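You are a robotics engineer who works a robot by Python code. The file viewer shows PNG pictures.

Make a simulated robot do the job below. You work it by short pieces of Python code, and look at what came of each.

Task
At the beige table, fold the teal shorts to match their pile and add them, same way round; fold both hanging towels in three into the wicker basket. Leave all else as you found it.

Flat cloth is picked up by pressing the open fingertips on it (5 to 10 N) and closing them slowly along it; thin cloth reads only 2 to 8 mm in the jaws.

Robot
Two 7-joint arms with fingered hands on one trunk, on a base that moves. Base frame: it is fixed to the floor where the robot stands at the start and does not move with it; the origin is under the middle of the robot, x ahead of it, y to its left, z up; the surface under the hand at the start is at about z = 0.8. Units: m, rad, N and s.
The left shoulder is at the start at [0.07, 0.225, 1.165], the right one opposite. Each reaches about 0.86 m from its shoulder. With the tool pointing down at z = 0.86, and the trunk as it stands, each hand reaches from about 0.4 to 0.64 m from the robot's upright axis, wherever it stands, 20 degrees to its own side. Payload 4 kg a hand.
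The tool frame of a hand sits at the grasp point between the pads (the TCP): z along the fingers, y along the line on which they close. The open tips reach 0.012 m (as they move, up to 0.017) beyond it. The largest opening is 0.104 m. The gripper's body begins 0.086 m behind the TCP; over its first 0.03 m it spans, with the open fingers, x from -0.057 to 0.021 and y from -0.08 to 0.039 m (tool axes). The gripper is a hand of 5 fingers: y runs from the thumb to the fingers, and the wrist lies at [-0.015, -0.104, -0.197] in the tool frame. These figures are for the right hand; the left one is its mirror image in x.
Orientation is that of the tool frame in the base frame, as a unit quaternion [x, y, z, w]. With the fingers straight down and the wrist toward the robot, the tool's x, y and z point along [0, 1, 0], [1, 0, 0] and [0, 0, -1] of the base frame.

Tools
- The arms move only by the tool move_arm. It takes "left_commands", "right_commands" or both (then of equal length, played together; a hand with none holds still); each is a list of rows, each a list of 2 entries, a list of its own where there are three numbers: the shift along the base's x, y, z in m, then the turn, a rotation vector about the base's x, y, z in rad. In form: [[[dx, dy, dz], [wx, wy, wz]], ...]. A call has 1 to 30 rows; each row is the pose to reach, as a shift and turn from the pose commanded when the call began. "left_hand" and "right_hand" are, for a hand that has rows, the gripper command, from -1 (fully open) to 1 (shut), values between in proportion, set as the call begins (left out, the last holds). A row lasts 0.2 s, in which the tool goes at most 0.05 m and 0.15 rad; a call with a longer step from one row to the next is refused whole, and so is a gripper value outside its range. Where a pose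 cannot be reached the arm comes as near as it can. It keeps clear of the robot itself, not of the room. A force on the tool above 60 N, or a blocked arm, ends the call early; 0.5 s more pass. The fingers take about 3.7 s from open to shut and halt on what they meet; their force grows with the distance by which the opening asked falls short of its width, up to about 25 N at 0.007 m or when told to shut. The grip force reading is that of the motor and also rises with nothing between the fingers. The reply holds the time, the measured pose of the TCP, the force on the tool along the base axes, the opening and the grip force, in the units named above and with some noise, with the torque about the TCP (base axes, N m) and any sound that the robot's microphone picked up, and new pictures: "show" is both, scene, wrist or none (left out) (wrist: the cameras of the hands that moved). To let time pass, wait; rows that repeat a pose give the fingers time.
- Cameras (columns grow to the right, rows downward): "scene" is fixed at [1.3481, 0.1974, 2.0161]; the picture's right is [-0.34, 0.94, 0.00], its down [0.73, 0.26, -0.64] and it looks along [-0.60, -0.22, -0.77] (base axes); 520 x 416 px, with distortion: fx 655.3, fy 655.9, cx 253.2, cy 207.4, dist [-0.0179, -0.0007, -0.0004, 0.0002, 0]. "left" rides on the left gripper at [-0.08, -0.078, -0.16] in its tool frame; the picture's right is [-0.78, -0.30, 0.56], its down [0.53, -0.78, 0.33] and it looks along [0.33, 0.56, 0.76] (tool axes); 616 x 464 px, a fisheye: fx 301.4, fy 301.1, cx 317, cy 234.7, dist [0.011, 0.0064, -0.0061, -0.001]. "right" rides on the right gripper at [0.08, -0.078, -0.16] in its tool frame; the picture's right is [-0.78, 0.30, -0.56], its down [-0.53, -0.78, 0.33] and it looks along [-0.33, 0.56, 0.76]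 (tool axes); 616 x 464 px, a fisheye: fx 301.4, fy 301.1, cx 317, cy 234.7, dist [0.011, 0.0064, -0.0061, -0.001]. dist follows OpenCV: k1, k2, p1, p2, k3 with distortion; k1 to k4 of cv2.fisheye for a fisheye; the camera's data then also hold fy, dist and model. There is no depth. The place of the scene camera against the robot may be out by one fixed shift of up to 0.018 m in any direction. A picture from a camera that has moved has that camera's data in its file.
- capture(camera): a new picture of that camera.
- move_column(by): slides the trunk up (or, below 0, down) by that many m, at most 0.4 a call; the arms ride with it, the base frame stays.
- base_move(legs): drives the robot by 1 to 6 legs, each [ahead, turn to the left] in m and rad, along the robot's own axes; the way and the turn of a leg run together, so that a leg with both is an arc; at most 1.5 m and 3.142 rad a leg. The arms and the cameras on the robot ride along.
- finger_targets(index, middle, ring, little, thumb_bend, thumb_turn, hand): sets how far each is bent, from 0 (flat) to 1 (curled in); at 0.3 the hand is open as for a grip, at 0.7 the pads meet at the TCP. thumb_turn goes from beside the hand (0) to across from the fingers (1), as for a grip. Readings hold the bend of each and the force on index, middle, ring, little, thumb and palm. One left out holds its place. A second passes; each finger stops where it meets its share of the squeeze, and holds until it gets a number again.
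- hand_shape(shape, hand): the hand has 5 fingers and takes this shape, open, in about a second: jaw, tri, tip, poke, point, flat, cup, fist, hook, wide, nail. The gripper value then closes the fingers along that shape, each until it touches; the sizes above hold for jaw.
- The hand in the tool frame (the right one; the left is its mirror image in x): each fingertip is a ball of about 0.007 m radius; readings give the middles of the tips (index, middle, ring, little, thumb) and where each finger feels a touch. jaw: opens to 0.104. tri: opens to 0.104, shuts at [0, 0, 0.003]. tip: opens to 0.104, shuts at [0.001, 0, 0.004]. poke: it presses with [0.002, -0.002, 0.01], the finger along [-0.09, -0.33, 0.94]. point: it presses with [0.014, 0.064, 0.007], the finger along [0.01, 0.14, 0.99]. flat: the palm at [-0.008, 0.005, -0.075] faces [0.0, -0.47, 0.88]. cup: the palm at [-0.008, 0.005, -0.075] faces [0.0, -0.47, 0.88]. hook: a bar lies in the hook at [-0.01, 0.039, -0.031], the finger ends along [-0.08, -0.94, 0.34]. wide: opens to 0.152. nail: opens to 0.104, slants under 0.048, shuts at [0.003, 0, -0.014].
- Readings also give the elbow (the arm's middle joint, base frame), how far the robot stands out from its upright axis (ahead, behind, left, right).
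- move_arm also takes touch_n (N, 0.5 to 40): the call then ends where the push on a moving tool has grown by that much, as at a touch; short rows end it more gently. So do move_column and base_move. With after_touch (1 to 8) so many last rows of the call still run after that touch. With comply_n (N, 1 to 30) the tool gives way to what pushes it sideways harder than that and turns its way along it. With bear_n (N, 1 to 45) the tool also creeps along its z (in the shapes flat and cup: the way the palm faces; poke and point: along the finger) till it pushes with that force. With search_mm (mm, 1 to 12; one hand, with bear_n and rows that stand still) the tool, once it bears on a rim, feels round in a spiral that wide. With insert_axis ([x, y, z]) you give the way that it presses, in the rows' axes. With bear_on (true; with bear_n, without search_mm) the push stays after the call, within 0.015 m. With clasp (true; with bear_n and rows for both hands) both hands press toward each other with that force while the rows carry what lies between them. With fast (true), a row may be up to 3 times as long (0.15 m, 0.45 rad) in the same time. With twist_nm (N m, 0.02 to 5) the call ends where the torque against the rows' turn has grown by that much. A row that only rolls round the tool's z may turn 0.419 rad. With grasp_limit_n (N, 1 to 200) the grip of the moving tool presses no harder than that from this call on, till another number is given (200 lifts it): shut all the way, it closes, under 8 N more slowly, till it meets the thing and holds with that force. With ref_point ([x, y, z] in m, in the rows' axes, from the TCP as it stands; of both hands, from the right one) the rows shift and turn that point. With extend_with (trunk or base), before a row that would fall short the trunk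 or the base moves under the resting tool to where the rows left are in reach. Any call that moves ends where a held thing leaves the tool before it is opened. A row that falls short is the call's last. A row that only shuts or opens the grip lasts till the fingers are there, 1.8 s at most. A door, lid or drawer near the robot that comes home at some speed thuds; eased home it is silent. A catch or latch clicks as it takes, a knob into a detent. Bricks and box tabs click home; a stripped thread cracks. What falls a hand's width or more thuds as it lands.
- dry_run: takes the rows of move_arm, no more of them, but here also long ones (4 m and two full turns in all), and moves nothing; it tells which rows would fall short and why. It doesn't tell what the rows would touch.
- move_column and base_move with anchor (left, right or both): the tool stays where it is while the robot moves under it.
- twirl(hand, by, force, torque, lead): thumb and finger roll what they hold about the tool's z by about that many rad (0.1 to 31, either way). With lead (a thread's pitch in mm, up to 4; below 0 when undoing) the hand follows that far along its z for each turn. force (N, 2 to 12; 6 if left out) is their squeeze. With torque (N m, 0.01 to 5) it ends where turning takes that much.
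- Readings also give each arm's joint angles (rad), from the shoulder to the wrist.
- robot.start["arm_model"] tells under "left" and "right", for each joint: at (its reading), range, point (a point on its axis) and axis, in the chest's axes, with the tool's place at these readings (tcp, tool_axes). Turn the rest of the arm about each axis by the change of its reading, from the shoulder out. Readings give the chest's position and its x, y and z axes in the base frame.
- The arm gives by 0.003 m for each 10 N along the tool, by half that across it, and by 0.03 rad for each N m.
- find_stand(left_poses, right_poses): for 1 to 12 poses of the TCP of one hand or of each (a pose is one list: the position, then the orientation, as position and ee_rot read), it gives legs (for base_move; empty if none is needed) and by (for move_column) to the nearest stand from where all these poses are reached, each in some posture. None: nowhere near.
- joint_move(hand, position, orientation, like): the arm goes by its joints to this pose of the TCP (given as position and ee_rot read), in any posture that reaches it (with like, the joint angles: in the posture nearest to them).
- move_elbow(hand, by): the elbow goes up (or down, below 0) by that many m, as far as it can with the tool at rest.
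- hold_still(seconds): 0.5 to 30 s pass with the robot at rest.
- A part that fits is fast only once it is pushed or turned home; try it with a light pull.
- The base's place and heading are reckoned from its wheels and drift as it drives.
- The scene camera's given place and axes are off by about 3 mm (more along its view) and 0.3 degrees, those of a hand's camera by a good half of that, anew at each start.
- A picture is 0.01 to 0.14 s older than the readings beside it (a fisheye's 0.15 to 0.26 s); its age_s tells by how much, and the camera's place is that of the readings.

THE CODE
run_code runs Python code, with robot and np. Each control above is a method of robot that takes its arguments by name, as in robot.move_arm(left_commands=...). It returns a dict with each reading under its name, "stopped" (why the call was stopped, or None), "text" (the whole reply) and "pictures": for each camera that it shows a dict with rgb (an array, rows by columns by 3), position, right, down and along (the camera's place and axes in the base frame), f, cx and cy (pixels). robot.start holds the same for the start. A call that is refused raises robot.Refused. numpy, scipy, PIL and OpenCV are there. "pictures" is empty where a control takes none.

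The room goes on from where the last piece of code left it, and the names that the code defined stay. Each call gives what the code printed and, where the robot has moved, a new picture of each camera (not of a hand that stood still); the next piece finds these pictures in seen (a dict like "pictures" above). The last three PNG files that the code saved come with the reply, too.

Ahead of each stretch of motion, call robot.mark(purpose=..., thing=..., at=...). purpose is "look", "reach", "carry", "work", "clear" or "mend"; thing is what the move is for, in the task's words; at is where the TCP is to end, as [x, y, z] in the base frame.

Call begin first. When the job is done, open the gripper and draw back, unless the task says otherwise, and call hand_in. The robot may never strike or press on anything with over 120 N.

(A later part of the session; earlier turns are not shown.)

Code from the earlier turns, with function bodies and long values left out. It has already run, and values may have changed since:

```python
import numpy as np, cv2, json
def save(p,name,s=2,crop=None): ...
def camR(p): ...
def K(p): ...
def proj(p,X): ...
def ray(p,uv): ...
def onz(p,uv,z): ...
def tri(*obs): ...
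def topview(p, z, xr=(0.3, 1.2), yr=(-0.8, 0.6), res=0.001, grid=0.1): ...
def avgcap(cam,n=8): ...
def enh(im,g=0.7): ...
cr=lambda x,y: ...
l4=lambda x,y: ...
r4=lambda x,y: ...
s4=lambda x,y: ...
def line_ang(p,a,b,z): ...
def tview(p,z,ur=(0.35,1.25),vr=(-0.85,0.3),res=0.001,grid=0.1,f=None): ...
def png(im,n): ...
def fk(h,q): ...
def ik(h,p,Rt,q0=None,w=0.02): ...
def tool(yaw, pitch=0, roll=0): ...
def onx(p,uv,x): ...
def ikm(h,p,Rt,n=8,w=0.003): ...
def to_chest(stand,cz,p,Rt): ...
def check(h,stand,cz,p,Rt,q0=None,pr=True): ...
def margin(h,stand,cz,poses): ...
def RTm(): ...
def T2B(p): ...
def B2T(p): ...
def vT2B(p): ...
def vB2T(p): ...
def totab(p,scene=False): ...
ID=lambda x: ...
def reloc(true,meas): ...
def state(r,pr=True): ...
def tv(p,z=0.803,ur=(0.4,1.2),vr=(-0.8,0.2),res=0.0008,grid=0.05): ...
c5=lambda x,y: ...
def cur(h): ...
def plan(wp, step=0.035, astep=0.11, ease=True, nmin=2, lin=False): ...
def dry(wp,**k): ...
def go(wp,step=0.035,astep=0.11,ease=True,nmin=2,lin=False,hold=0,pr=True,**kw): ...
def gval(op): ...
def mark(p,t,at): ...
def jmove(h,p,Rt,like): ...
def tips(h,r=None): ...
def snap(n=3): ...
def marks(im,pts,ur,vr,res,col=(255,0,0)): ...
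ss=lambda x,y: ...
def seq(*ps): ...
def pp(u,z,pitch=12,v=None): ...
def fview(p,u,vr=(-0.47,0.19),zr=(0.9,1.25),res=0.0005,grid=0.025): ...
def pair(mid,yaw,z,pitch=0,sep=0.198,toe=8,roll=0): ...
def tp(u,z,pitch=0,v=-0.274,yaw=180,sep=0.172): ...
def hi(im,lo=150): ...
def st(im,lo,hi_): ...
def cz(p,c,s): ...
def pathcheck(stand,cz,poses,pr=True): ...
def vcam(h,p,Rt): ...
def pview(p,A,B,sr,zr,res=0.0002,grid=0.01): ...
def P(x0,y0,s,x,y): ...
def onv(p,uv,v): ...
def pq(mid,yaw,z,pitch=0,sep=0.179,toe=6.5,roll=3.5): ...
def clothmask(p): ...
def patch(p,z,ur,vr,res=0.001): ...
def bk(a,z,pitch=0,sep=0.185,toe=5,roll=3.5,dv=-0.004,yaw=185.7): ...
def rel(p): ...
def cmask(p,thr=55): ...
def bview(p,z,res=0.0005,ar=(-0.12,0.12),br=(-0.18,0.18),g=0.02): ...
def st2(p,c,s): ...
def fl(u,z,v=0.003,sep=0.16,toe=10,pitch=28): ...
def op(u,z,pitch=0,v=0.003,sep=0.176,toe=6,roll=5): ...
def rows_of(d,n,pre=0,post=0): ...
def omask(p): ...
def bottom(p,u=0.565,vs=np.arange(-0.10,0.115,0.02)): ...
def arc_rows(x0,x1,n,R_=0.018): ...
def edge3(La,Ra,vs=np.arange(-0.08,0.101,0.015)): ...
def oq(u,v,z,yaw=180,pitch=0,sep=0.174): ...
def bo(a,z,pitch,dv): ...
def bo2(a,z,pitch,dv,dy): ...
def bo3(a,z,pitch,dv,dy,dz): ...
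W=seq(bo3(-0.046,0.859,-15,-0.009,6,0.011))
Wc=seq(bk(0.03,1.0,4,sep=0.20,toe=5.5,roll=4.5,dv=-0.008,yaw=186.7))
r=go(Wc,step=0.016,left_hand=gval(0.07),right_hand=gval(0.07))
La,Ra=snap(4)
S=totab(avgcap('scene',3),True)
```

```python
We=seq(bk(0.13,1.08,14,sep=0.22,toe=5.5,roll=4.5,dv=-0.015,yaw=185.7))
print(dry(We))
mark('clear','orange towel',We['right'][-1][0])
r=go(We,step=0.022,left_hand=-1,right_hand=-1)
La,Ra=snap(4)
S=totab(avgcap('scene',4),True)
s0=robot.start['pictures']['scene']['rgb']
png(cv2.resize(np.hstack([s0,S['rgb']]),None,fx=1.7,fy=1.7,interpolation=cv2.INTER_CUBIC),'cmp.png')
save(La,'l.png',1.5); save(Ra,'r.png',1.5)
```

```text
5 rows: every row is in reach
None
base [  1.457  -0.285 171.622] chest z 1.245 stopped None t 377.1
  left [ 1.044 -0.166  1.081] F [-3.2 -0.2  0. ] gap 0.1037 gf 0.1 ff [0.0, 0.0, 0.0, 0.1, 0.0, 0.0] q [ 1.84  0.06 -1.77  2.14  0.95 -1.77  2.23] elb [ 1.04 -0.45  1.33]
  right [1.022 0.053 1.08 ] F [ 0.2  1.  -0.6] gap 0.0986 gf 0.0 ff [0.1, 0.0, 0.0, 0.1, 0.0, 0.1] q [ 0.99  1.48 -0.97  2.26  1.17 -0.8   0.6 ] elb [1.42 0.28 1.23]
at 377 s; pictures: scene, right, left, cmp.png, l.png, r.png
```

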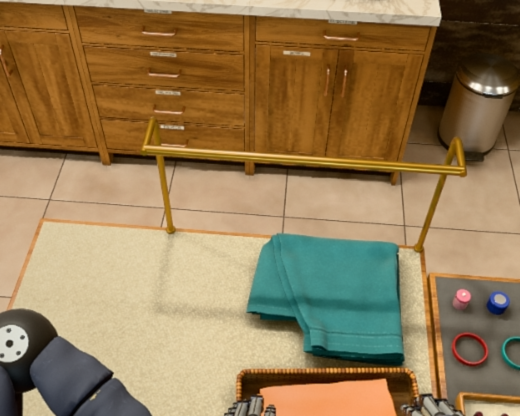

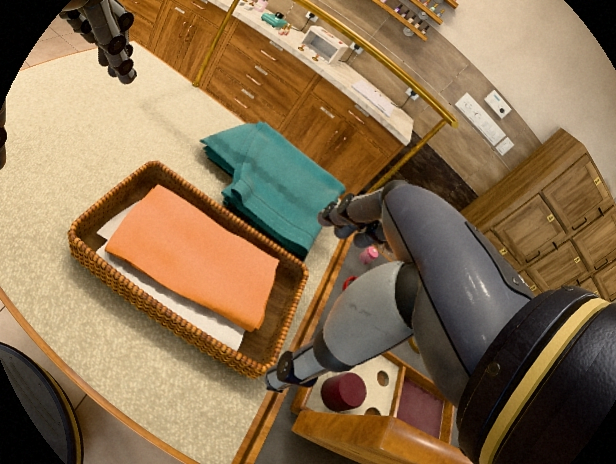

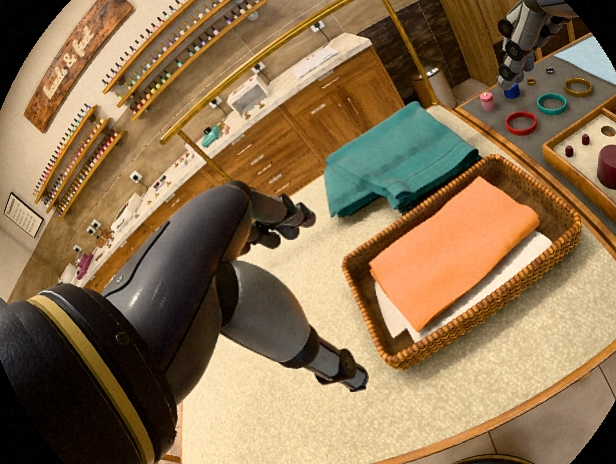

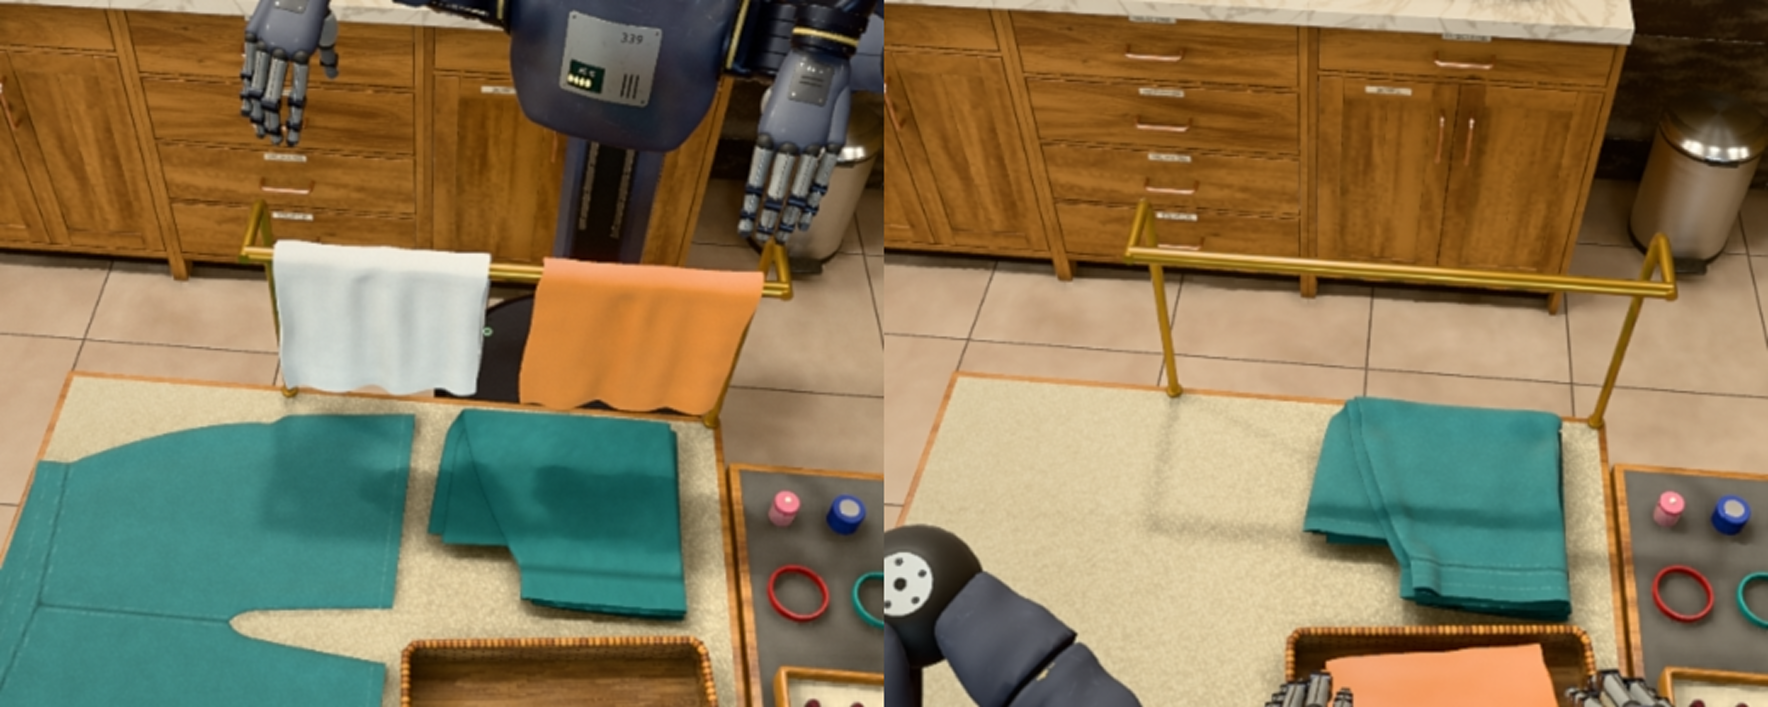

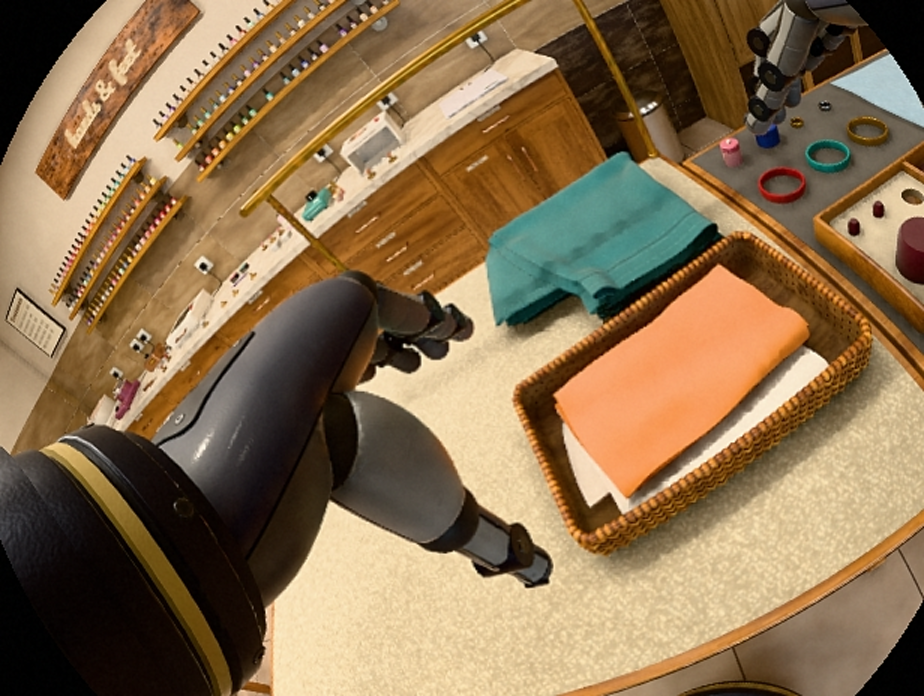

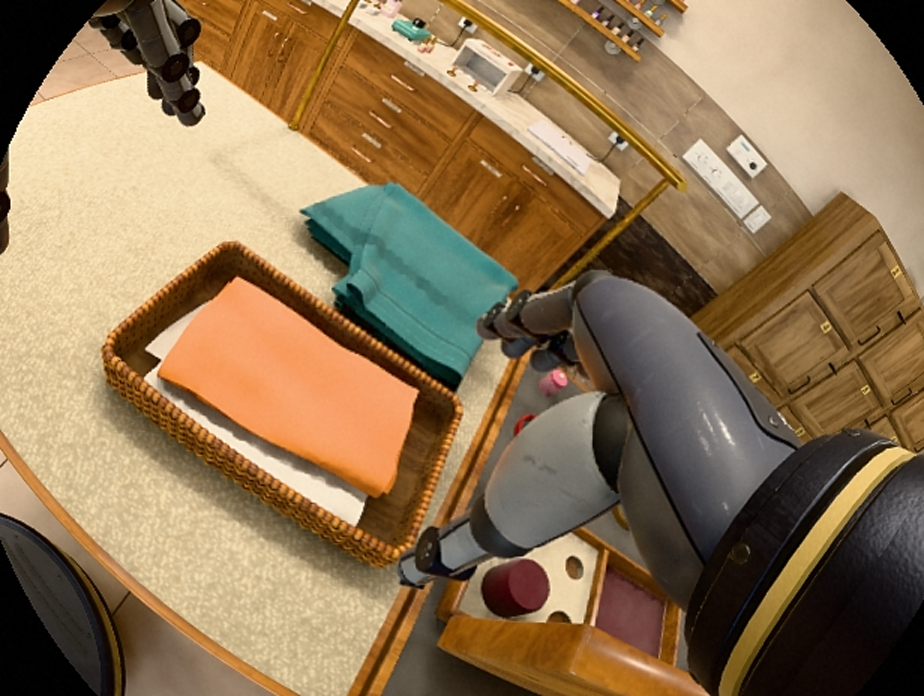

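Request:
hand_in()

```text
Handed in.
```

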